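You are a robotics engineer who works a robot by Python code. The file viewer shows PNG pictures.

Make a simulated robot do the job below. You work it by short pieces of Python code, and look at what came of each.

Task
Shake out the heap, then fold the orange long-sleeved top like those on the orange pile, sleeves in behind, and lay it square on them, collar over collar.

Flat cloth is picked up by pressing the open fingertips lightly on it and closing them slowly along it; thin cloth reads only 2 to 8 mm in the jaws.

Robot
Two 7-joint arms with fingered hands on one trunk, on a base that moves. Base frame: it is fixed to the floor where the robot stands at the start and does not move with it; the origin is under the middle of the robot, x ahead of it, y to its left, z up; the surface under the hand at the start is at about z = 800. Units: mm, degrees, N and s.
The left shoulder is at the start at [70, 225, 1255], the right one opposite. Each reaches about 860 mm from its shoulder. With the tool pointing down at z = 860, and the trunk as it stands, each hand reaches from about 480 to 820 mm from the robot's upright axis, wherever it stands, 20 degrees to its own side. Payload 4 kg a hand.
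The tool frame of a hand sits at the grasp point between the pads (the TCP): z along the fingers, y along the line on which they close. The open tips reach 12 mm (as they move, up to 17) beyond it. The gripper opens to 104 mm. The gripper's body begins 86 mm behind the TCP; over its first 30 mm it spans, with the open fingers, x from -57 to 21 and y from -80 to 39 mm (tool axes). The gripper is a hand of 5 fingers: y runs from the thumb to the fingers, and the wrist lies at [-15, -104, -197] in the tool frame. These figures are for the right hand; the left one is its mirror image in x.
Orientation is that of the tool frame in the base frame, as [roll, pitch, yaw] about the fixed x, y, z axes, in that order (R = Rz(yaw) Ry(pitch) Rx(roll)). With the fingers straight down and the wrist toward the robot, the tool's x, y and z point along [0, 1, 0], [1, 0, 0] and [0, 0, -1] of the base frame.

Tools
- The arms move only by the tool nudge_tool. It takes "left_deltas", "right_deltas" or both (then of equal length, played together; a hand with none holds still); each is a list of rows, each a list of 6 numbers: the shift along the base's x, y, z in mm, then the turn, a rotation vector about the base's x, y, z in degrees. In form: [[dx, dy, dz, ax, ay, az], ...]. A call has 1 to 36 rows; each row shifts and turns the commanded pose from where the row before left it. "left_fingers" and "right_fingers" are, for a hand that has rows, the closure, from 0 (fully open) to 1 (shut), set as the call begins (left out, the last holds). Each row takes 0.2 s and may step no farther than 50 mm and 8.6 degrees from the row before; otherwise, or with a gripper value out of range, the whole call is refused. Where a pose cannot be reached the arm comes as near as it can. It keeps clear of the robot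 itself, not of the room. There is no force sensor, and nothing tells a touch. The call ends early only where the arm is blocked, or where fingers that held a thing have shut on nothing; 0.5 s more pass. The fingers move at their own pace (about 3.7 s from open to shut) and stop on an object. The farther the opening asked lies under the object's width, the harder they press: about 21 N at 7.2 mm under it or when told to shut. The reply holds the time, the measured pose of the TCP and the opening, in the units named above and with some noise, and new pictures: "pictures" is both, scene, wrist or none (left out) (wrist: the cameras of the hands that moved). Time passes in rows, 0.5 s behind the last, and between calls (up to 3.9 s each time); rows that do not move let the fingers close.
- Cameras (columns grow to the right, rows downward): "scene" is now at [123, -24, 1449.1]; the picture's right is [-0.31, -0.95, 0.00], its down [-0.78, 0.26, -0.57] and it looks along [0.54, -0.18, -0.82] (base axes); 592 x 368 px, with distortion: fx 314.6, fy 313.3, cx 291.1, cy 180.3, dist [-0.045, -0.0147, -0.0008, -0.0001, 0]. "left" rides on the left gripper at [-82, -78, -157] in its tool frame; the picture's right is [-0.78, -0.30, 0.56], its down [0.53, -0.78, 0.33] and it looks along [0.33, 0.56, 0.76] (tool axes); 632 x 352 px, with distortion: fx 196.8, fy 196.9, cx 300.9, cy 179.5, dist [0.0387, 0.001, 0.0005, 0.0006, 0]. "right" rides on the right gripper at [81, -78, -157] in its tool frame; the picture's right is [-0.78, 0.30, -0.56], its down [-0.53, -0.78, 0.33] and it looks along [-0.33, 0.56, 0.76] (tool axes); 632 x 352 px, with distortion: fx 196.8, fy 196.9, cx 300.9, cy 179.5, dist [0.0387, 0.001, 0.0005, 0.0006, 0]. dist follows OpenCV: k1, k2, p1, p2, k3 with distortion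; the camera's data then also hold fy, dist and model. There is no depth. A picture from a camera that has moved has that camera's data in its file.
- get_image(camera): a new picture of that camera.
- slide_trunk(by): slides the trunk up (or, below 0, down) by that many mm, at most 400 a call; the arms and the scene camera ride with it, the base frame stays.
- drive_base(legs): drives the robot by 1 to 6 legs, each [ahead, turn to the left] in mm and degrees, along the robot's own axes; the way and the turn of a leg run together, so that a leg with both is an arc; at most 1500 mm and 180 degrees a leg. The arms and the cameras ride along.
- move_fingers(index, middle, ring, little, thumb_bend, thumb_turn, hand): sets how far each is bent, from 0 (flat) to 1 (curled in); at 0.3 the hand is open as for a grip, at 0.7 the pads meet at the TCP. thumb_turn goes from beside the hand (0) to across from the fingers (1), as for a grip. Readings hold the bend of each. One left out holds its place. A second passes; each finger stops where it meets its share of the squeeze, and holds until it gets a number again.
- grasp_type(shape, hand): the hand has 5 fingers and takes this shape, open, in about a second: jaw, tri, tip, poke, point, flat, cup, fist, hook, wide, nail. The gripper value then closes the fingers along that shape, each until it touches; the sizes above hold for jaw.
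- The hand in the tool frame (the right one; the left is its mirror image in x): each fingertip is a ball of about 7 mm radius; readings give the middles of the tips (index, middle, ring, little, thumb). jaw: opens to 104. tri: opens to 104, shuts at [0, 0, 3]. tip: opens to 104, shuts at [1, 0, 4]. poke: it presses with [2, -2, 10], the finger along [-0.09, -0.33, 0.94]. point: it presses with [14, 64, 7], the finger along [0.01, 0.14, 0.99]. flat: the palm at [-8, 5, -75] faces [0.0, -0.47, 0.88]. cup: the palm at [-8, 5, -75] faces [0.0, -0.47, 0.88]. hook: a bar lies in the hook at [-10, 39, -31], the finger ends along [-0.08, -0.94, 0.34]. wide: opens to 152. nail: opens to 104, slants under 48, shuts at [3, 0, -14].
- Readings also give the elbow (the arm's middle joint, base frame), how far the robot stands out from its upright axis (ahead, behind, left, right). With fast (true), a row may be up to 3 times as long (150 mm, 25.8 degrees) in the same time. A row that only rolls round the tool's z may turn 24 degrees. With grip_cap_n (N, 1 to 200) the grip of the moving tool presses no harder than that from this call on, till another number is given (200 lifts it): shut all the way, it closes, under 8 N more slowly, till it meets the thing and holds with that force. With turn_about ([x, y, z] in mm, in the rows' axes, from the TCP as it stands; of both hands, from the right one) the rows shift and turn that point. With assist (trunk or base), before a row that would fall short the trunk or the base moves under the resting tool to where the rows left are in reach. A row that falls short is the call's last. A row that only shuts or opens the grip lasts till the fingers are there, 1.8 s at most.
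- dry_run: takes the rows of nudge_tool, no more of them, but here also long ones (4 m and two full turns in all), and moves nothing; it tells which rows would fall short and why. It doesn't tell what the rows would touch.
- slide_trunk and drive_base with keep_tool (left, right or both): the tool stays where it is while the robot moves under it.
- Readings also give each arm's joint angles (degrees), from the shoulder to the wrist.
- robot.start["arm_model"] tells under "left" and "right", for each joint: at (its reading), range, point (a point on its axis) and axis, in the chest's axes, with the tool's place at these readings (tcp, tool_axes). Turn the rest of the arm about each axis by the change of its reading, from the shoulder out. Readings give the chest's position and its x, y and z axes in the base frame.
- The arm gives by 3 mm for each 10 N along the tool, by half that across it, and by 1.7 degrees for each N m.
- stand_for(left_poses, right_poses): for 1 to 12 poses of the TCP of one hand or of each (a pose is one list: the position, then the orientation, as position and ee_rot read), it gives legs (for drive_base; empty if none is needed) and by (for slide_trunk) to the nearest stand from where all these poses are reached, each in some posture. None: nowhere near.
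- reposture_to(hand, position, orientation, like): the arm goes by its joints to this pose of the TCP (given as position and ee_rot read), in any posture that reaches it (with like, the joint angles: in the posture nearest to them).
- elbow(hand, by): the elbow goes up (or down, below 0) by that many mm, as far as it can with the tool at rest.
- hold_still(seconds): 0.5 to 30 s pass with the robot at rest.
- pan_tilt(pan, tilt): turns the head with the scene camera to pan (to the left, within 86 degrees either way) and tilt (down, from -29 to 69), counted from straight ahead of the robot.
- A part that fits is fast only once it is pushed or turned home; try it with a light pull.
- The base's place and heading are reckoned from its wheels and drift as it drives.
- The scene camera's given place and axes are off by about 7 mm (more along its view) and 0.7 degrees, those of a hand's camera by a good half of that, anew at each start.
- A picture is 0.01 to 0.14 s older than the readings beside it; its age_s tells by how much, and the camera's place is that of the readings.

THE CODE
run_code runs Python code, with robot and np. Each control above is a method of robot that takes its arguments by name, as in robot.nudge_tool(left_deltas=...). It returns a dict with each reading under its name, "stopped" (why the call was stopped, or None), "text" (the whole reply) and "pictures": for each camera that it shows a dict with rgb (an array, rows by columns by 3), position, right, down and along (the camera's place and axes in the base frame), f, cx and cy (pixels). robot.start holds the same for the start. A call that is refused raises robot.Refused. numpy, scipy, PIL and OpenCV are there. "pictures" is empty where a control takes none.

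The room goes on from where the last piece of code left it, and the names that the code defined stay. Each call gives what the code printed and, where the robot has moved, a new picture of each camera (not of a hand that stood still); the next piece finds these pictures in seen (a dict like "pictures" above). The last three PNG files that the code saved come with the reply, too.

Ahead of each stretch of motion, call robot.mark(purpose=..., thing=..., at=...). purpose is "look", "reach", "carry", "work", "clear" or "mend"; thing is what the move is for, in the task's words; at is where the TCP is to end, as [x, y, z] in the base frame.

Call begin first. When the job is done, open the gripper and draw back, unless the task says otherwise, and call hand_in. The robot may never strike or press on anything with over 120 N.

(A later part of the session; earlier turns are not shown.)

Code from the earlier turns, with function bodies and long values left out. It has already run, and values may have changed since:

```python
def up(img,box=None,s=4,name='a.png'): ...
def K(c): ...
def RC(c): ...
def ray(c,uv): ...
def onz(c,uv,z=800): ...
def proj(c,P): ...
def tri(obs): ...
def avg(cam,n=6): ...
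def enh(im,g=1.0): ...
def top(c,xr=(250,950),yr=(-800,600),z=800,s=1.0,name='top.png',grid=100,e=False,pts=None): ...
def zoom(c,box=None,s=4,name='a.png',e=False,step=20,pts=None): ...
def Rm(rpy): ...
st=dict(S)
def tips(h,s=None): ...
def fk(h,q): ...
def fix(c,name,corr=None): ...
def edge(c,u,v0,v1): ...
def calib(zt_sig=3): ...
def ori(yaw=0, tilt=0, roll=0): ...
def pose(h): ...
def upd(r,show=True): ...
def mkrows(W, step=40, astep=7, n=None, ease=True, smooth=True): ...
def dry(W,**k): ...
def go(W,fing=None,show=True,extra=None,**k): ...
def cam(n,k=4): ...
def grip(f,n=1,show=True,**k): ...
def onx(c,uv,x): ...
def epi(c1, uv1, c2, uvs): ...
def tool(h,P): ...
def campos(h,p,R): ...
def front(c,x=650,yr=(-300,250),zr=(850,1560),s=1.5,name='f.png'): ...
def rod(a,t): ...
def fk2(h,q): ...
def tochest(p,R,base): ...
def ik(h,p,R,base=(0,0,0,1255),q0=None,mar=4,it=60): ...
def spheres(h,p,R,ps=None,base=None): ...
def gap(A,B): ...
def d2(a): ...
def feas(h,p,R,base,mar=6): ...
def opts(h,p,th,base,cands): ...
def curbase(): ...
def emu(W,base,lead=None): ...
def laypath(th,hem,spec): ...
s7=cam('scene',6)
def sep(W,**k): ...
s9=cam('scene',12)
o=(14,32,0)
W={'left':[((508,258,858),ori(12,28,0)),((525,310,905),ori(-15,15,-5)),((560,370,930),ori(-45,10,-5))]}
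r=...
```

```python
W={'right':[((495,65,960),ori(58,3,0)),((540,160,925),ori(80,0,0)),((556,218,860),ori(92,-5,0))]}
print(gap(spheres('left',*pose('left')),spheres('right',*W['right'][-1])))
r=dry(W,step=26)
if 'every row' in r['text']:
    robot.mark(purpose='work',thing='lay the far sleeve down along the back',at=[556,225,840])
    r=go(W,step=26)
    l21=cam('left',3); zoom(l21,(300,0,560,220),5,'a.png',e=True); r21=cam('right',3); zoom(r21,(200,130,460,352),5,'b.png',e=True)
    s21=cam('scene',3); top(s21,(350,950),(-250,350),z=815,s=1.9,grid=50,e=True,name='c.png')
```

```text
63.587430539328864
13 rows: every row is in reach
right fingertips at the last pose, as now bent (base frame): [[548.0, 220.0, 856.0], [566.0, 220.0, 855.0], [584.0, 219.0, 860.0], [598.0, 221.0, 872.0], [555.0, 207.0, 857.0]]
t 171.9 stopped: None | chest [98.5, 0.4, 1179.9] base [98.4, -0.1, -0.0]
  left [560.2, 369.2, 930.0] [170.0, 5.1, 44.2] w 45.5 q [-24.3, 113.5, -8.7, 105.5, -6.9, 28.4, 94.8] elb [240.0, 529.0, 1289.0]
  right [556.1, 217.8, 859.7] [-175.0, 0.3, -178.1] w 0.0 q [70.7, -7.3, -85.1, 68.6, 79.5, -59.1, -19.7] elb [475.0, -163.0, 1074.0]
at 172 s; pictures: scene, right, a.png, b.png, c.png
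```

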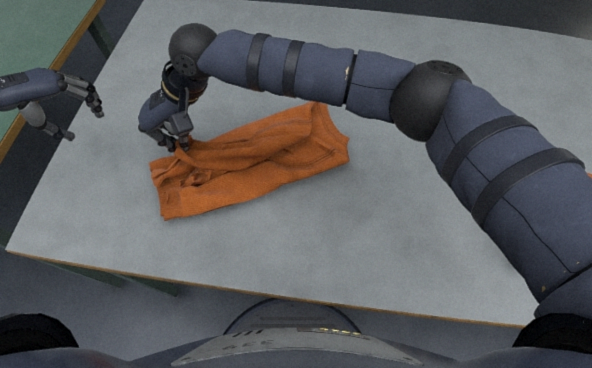

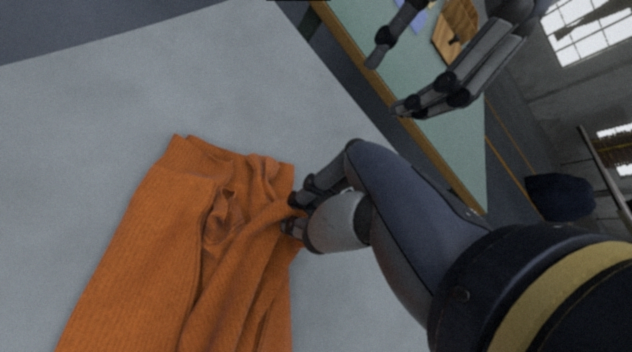

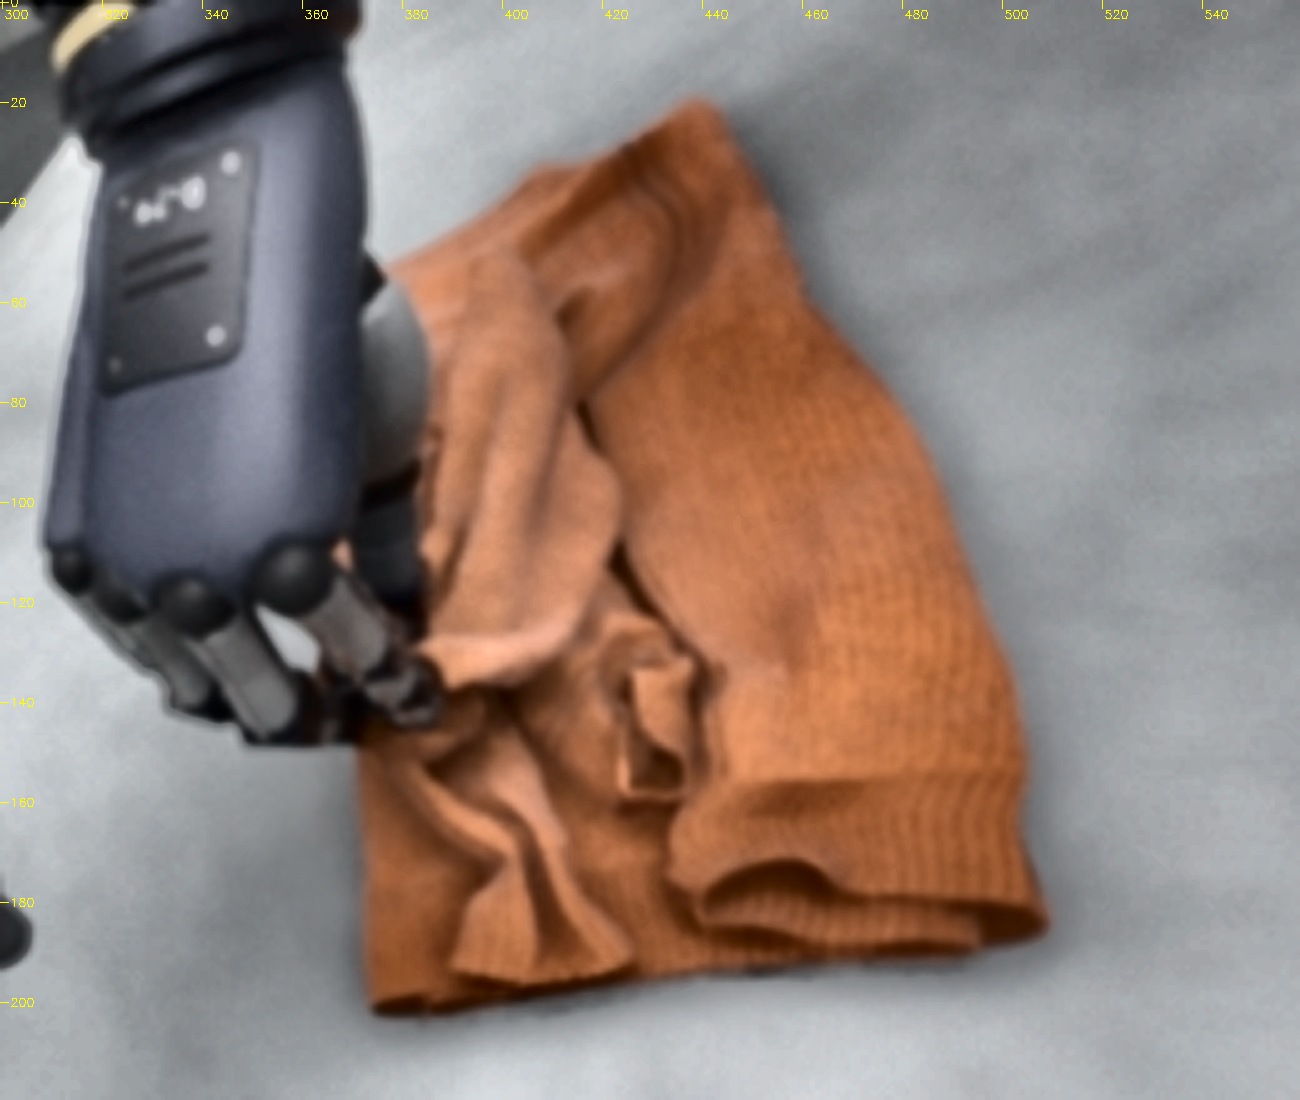

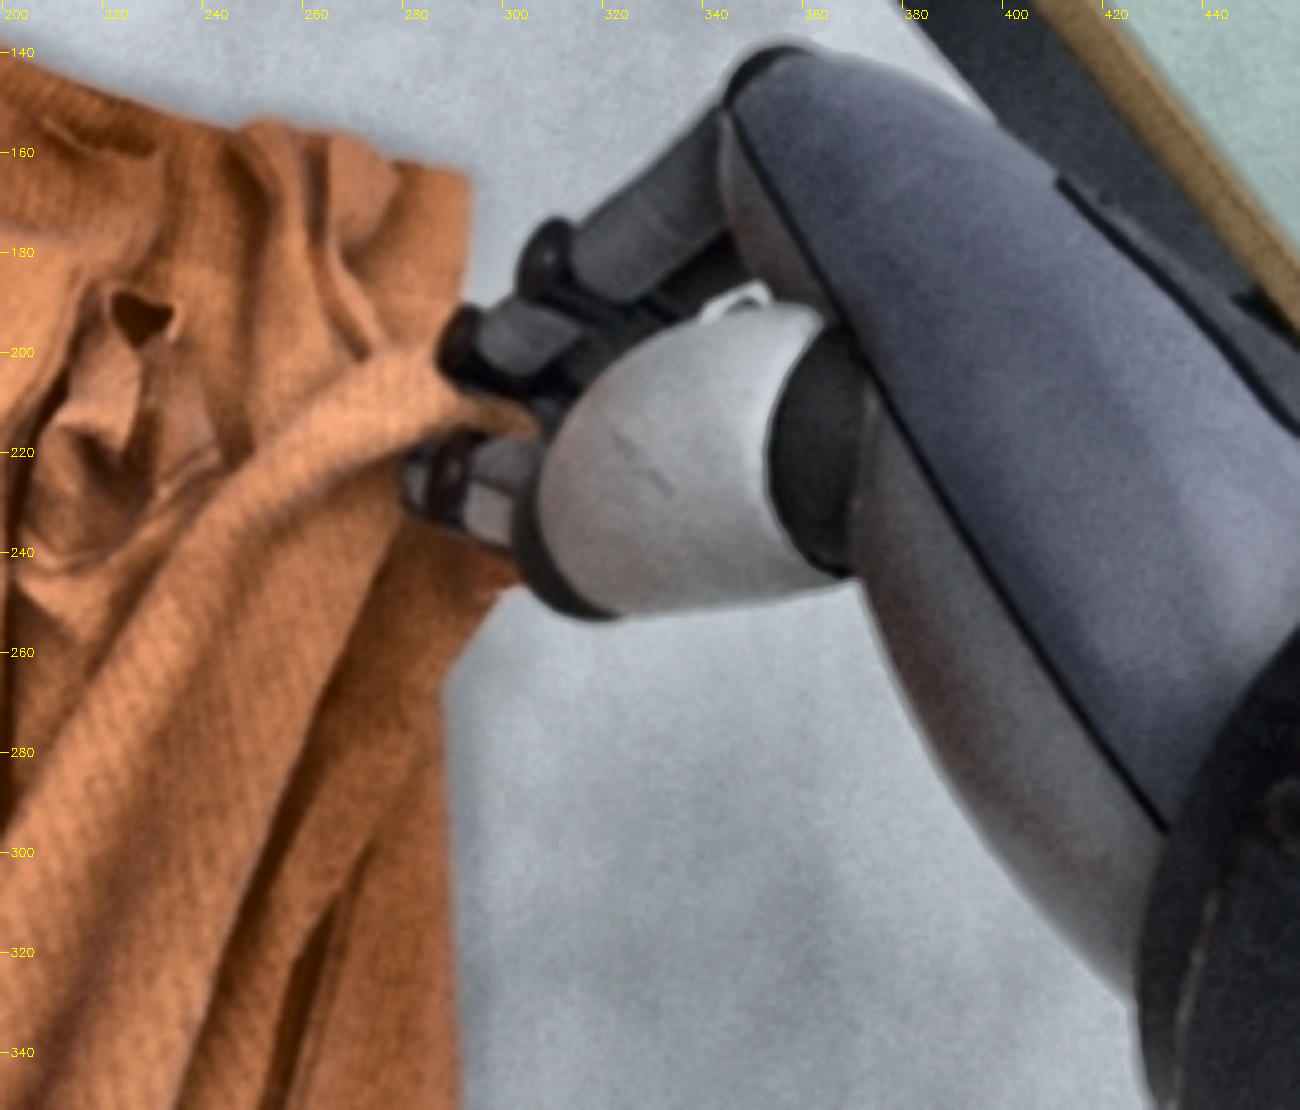

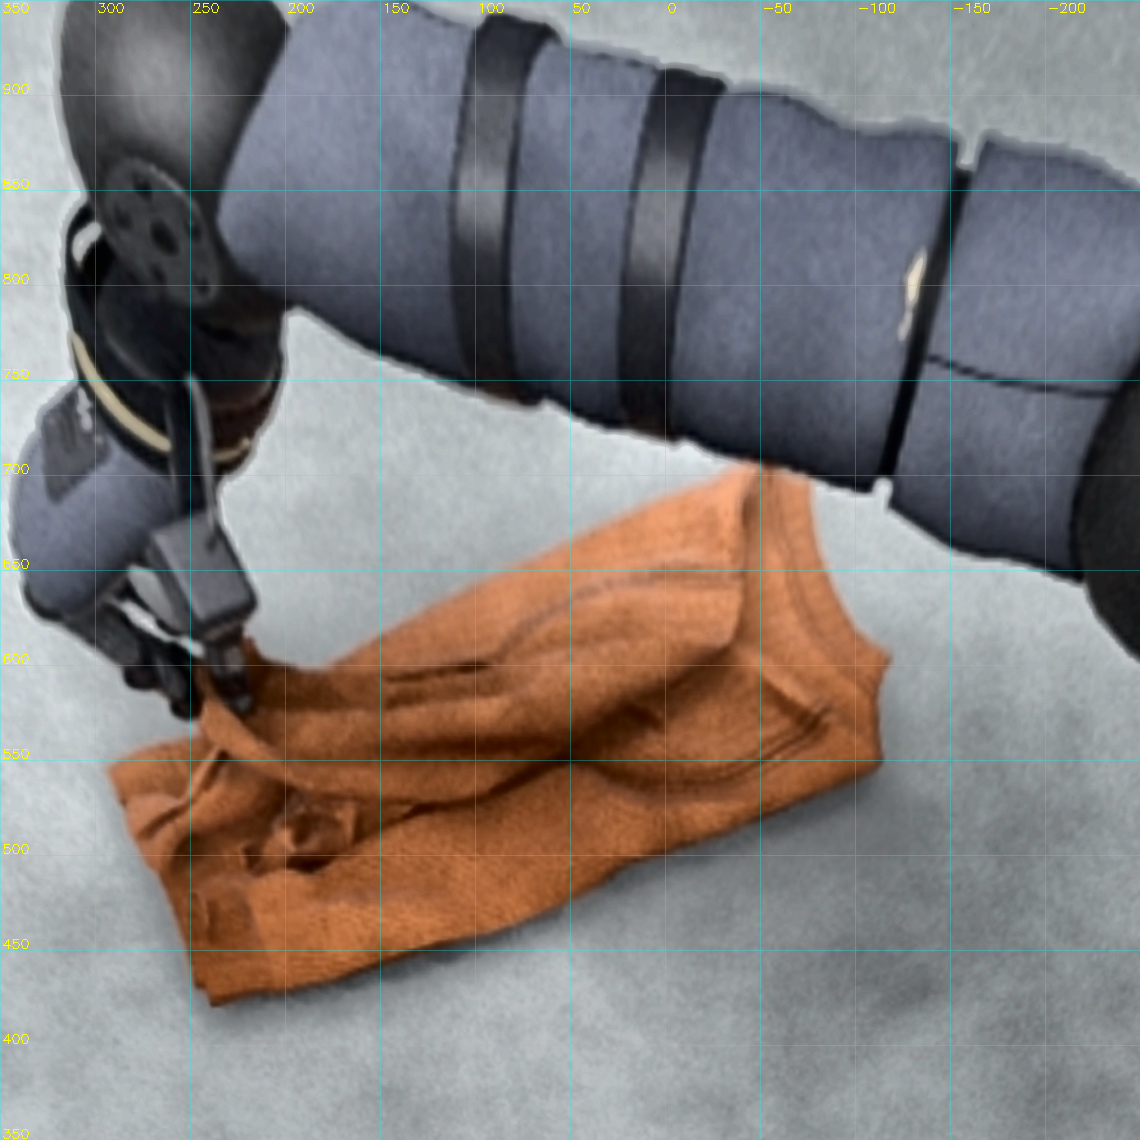

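```python
r=go({'right':[((538,208,842),ori(95,-8,0))]},step=14,show=False)
W={'right':[((538,214,872),ori(93,-6,0)),((540,120,950),ori(60,0,0)),((560,-130,960),ori(25,5,0))]}
r=dry(W,step=36)
if 'every row' in r['text']:
    robot.mark(purpose='clear',thing='cuff of the far sleeve',at=[560,-130,960])
    grip({'right':0.68},show=False)
    r=go(W,{'right':0.45},step=36)
    l22=cam('left',4); zoom(l22,(320,0,540,220),5,'a.png',e=True); r22=cam('right',4); zoom(r22,(0,20,320,330),3.8,'b.png',e=True)
    s22=cam('scene',8); top(s22,(380,780),(-200,340),z=815,s=2.5,grid=50,e=True,name='c.png')
```

```text
15 rows: every row is in reach
right fingertips at the last pose, as now bent (base frame): [[560.0, -121.0, 957.0], [565.0, -138.0, 956.0], [572.0, -155.0, 960.0], [578.0, -169.0, 972.0], [550.0, -132.0, 955.0]]
t 177.9 stopped: None | chest [98.4, 0.2, 1179.9] base [98.4, -0.1, -0.0]
  left [560.0, 369.0, 930.0] [170.0, 5.1, 44.2] w 45.5 q [-24.3, 113.5, -8.7, 105.4, -6.9, 28.4, 94.8] elb [240.0, 529.0, 1289.0]
  right [560.2, -130.2, 960.0] [174.8, 0.1, 115.0] w 57.4 q [73.4, 56.5, -78.8, 133.2, 47.6, -68.2, 55.9] elb [359.0, -489.0, 1127.0]
at 178 s; pictures: scene, right, a.png, b.png, c.png
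```

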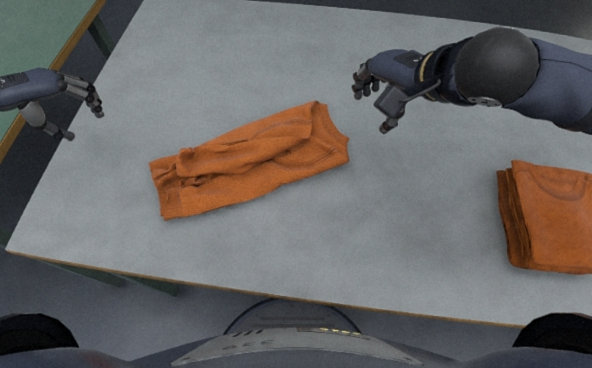

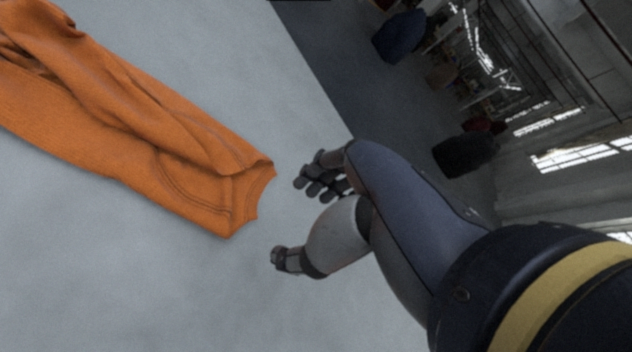

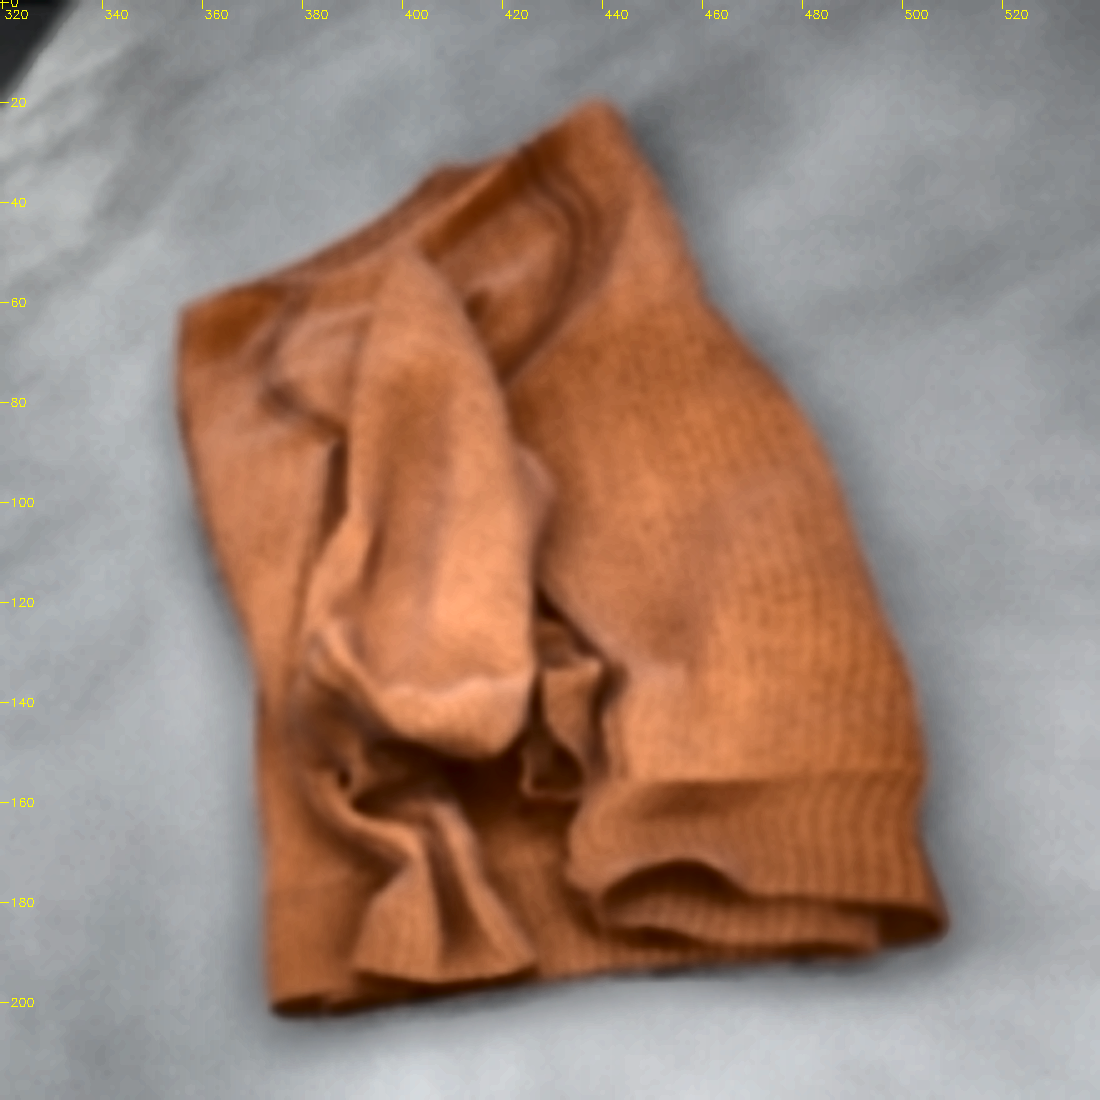

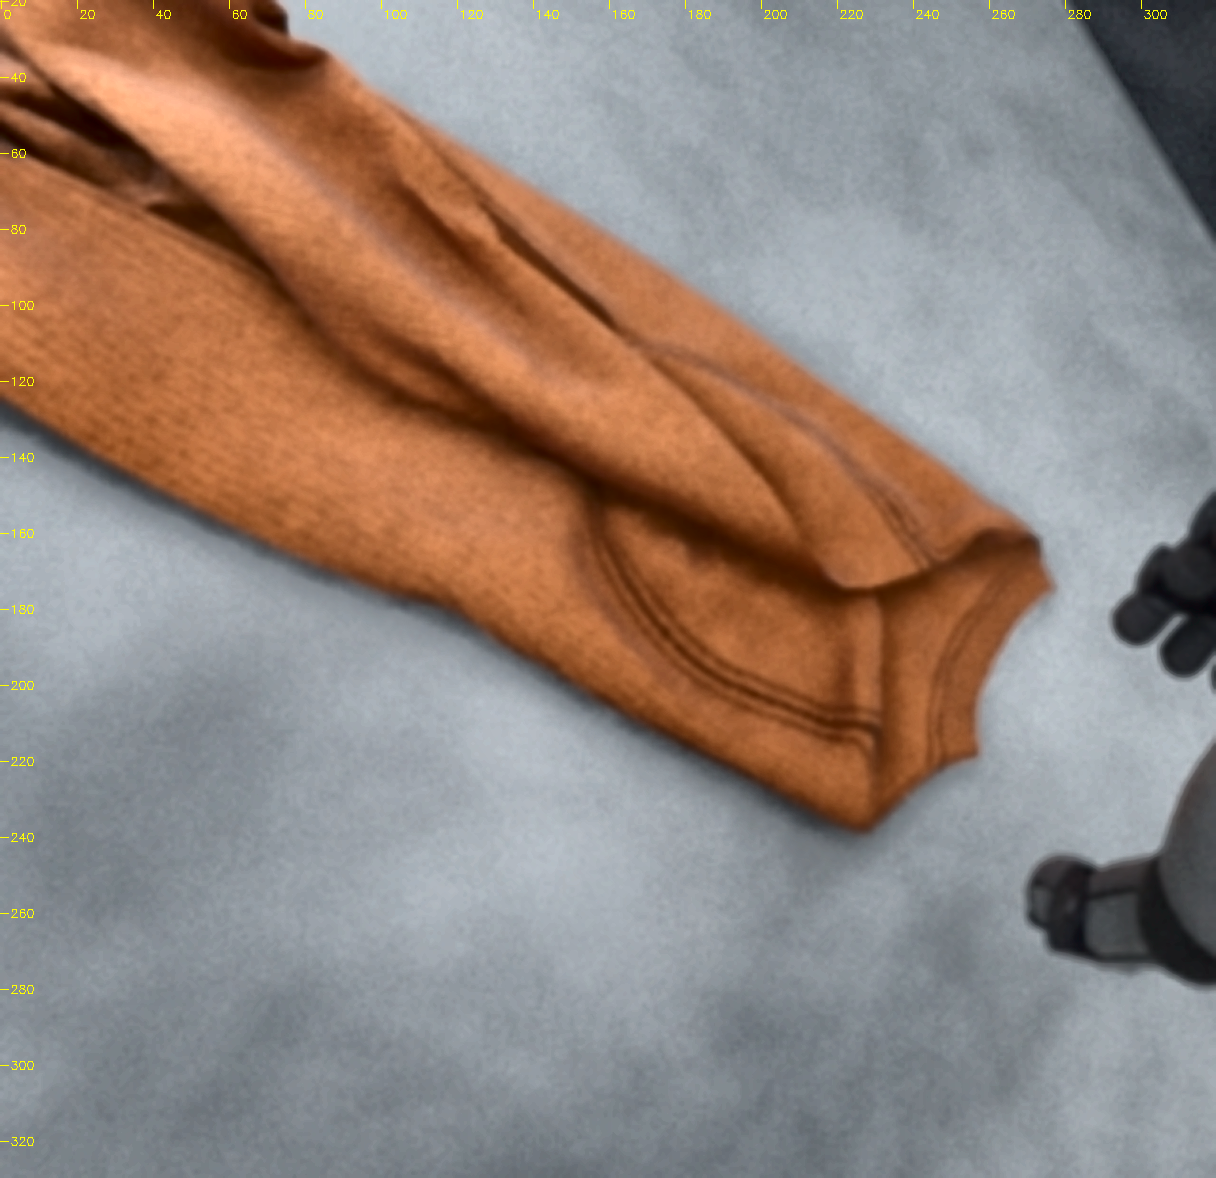

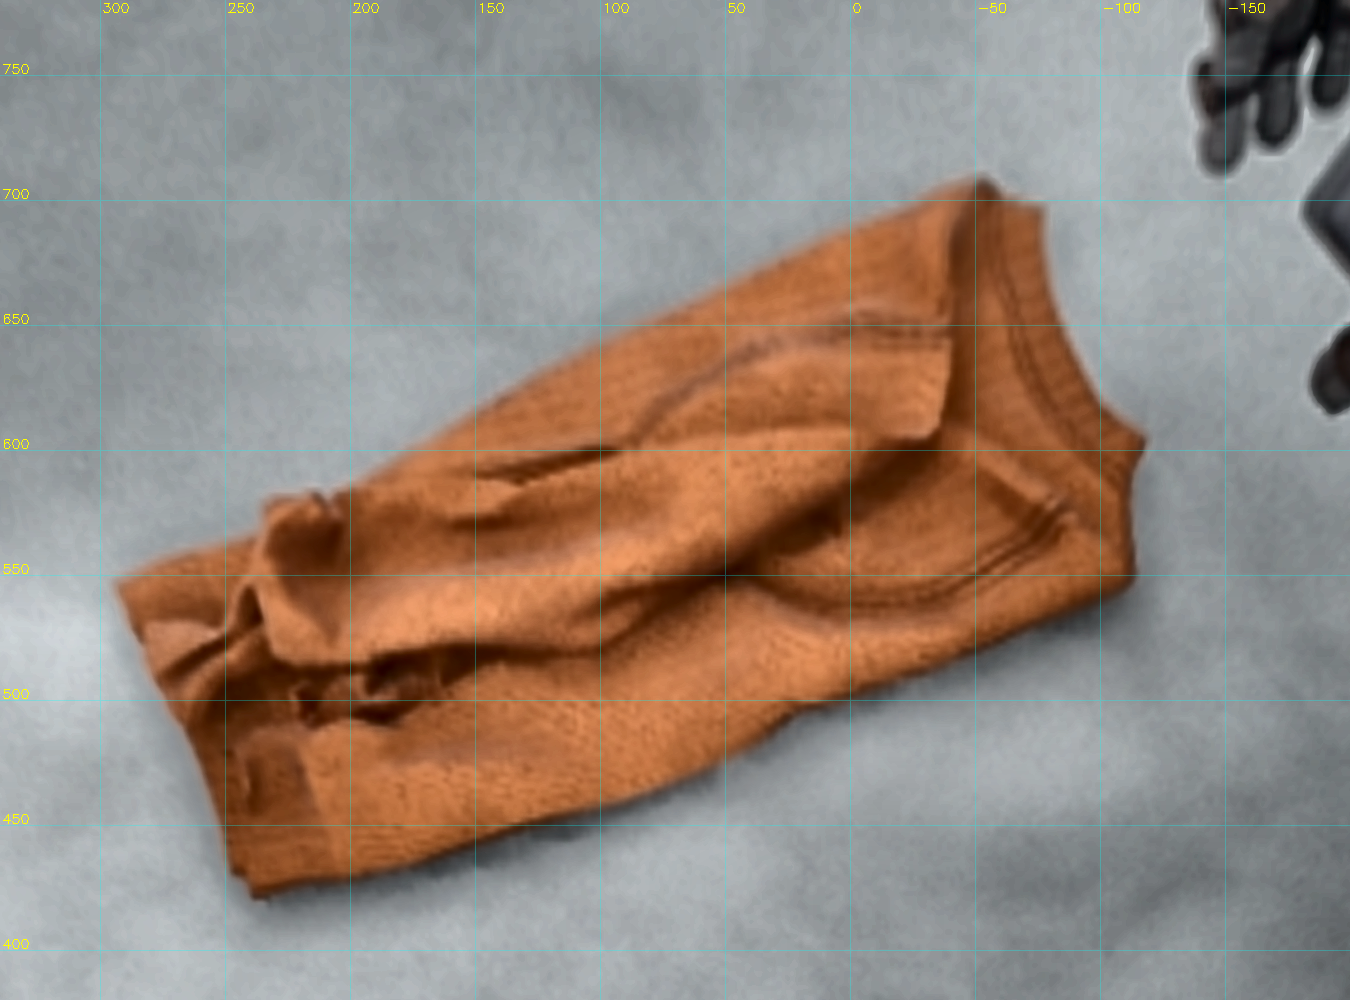

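```python
def sp(x,y,z=815,c=None): return proj(c or s22,(x,y,z))[0]
print('seam end',tri([(s22,sp(645,-39)),(r22,(245,168))]))
print('sleeve corner',tri([(s22,sp(606,-33)),(r22,(222,174))]))
print('fold top',tri([(s22,sp(708,-53)),(r22,(270,160))]))
print('far neck',tri([(s22,sp(696,-77)),(r22,(277,174))]))
print('near neck',tri([(s22,sp(604,-118)),(r22,(257,218))]))
print('near corner',tri([(s22,sp(548,-113)),(r22,(228,238.5))]))
print('near seam end',tri([(s22,sp(577,-86)),(r22,(231,211))]))
print('hem near',tri([(s22,sp(421,238)),(l22,(509,185))]),'hem far',tri([(s22,sp(547,293)),(l22,(374,202))]))
print('cuff',tri([(s22,sp(518,232)),(l22,(424,136))]))
zoom(r22,(170,130,300,250),9,'a.png',e=True,step=10)
# pile
top(s9,(280,560),(-640,-360),z=862,s=4,grid=20,e=True,name='b.png'); top(s7,(280,560),(-640,-360),z=862,s=4,grid=20,e=True,name='c.png')
```

```text
seam end (array([648.3, -39. , 812.3]), [1.0, 1.0])
sleeve corner (array([601.1, -32.3, 822.9]), [0.6, 0.6])
fold top (array([692.7, -51.4, 830.8]), [0.9, 0.9])
far neck (array([706.8, -78.6, 803.7]), [0.7, 0.7])
near neck (array([ 616.8, -121.7,  797.1]), [0.2, 0.2])
near corner (array([ 559.5, -117.2,  795.8]), [0.2, 0.2])
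near seam end (array([583.6, -86.9, 806.1]), [0.9, 0.9])
hem near (array([424.3, 241.8, 806.3]), [0.1, 0.1]) hem far (array([549.1, 295.3, 810.7]), [0.4, 0.4])
cuff (array([499.2, 215.2, 854.5]), [2.6, 2.6])
at 178 s; pictures: a.png, b.png, c.png
```

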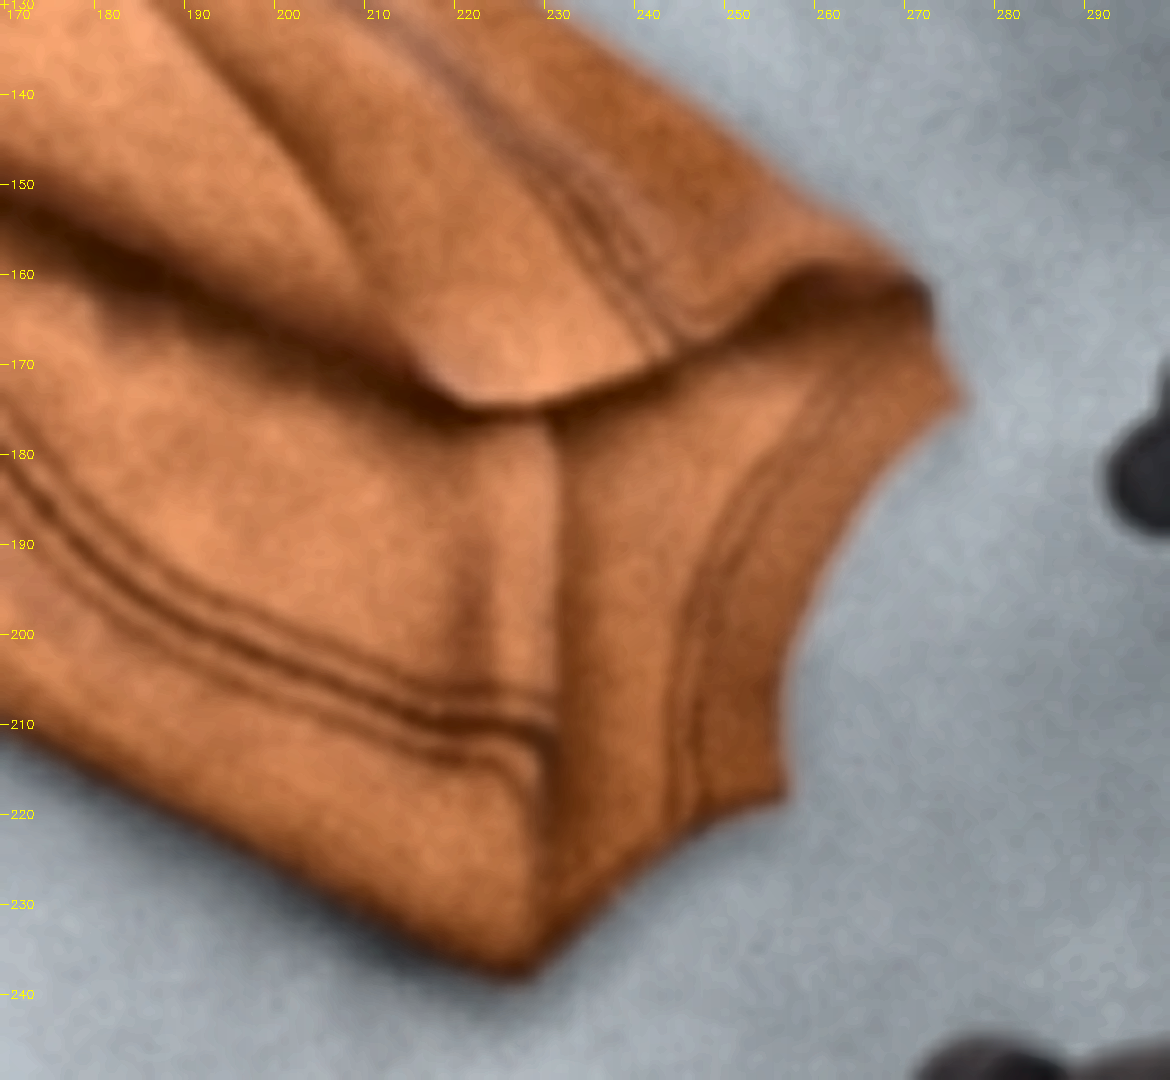

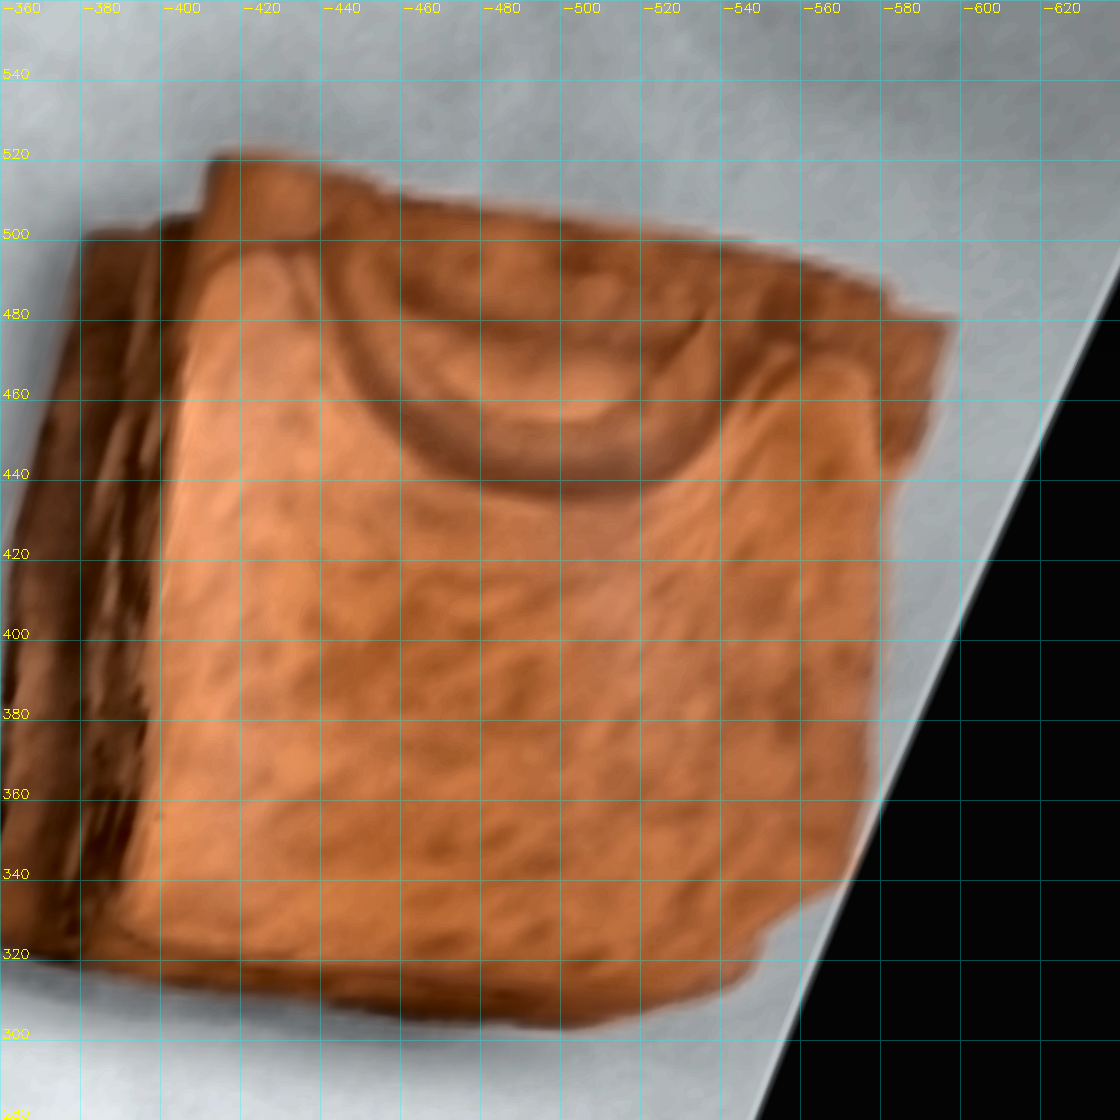

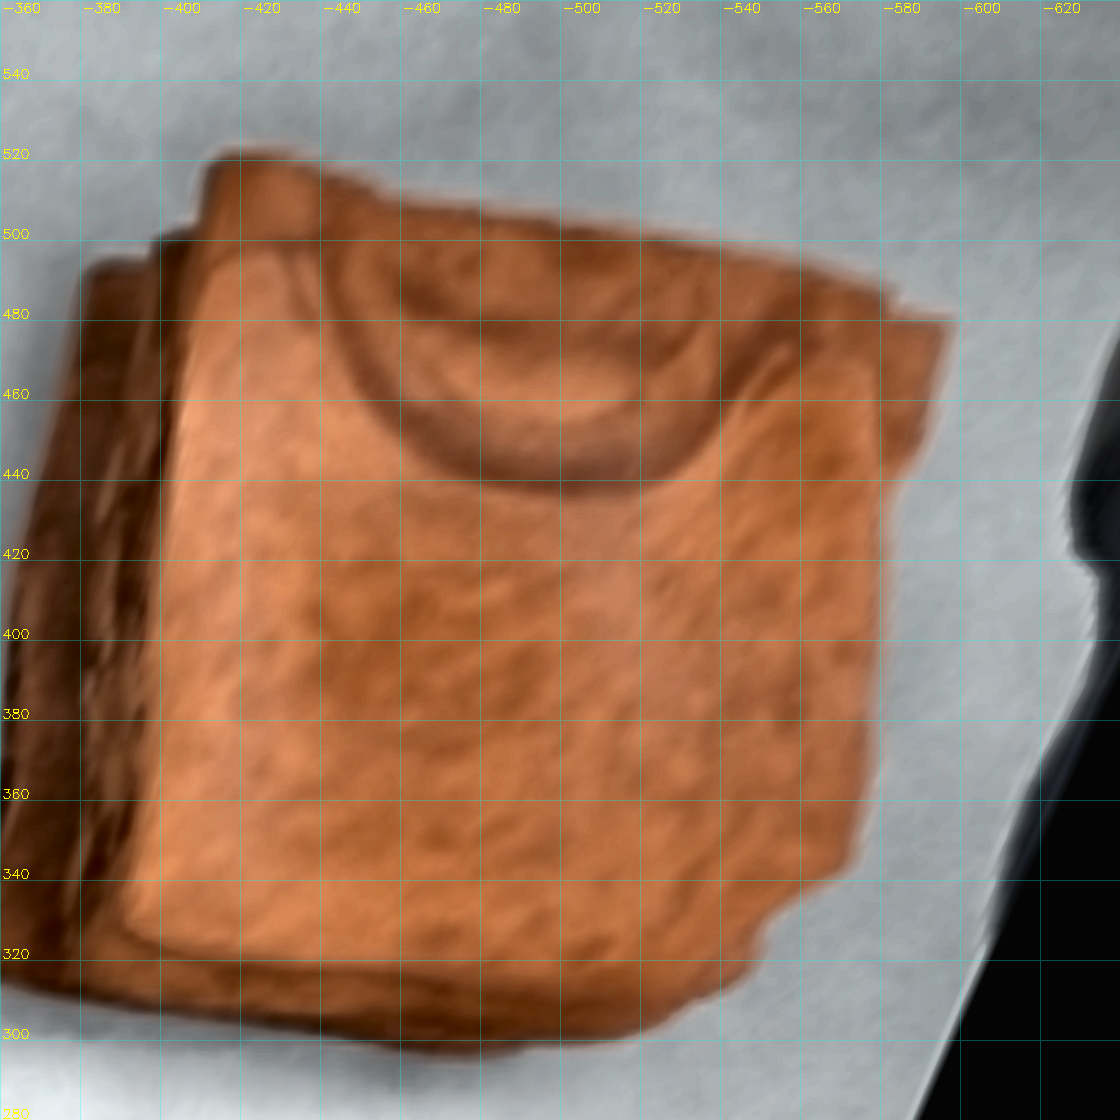

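```python
RS=ori(90,12,0)
W={'right':[((610,-60,900),ori(70,10,0)),((628,-30,850),RS),((628,-26,821.5),RS)]}
r=dry(W,step=28)
if 'every row' in r['text']:
    robot.mark(purpose='mend',thing='far shoulder flap, folded too far in',at=[628,-26,821])
    r=go(W,{'right':0.62},step=28)
    c=cam('right',3); zoom(c,(200,130,400,300),6,'a.png',e=True)
```

```text
12 rows: every row is in reach
right fingertips at the last pose, as now bent (base frame): [[621.0, 10.0, 825.0], [638.0, 10.0, 825.0], [654.0, 9.0, 829.0], [669.0, 9.0, 841.0], [627.0, -62.0, 811.0]]
t 180.6 stopped: None | chest [98.6, 0.5, 1180.2] base [98.4, -0.1, -0.0]
  left [560.3, 369.2, 929.9] [170.0, 5.1, 44.2] w 45.5 q [-24.4, 113.4, -8.6, 105.4, -6.9, 28.4, 94.7] elb [240.0, 529.0, 1289.0]
  right [627.6, -25.5, 820.8] [167.9, -0.3, -179.9] w 39.8 q [62.3, 32.1, -80.4, 80.5, 110.1, -48.9, -61.1] elb [426.0, -384.0, 1049.0]
at 181 s; pictures: scene, right, a.png
```

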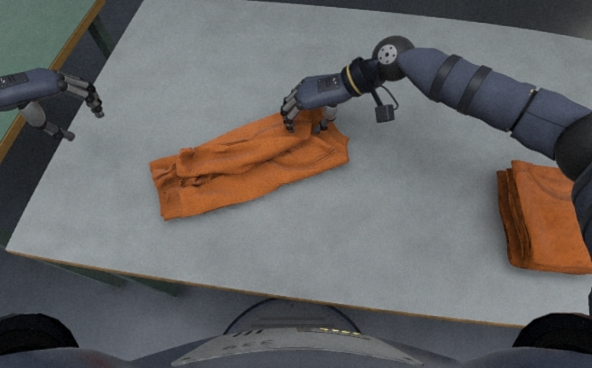

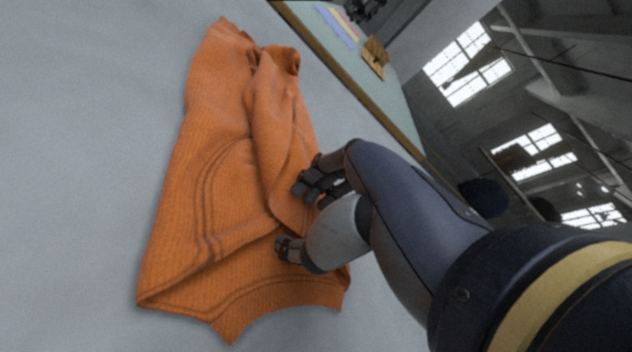

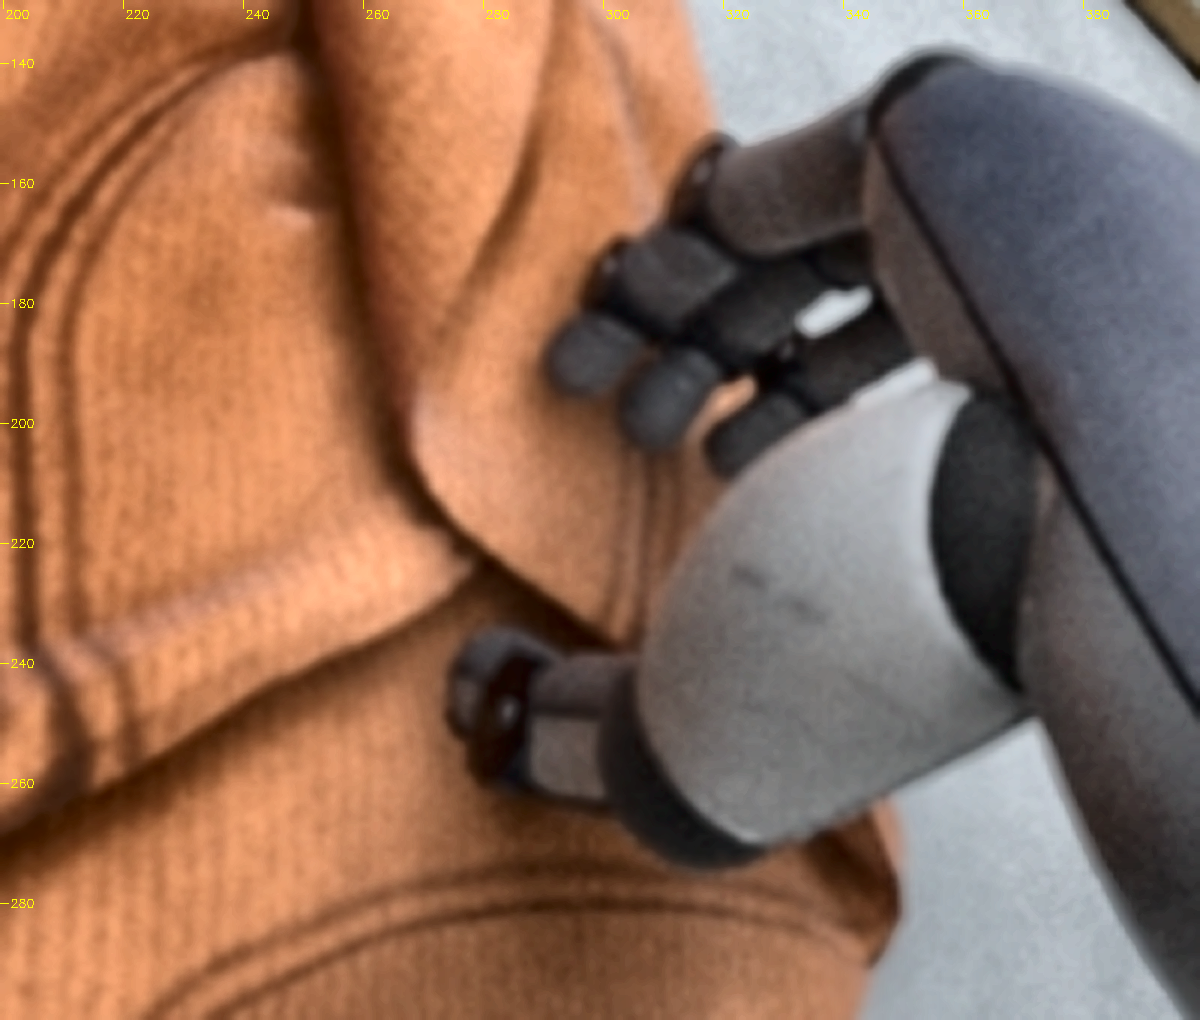

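```python
r=grip({'right':1.0},show=False); print(st['right_fingertips'])
W={'right':[((638,-25,842),RS),((662,-22,838),RS)]}
r=dry(W,step=12)
if 'every row' in r['text']:
    r=go(W,step=12)
    c=cam('right',3); zoom(c,(130,60,400,352),4,'a.png',e=True); s23=cam('scene',4); top(s23,(380,780),(-200,340),z=812,s=2.5,grid=50,e=True,name='c.png')
    l23=cam('left',3); zoom(l23,(320,0,540,220),5,'b.png',e=True)
```

```text
[[10.1, 4.2, 4.9], [-13.3, 0.3, 3.8], [-26.9, -0.4, -0.3], [-42.8, 2.3, -11.9], [1.2, -6.6, 3.4]]
6 rows: every row is in reach
right fingertips at the last pose, as now bent (base frame): [[654.0, -16.0, 834.0], [675.0, -22.0, 834.0], [689.0, -22.0, 838.0], [705.0, -23.0, 850.0], [663.0, -27.0, 834.0]]
t 185.3 stopped: None | chest [98.4, 0.4, 1180.2] base [98.4, -0.1, -0.0]
  left [560.1, 369.2, 930.0] [170.0, 5.1, 44.2] w 45.5 q [-24.3, 113.4, -8.6, 105.4, -6.9, 28.4, 94.7] elb [240.0, 529.0, 1289.0]
  right [661.9, -22.5, 837.9] [167.9, 0.3, -180.0] w 0.0 q [64.3, 28.1, -77.7, 72.7, 111.6, -53.3, -63.9] elb [440.0, -363.0, 1054.0]
at 185 s; pictures: scene, right, a.png, c.png, b.png
```

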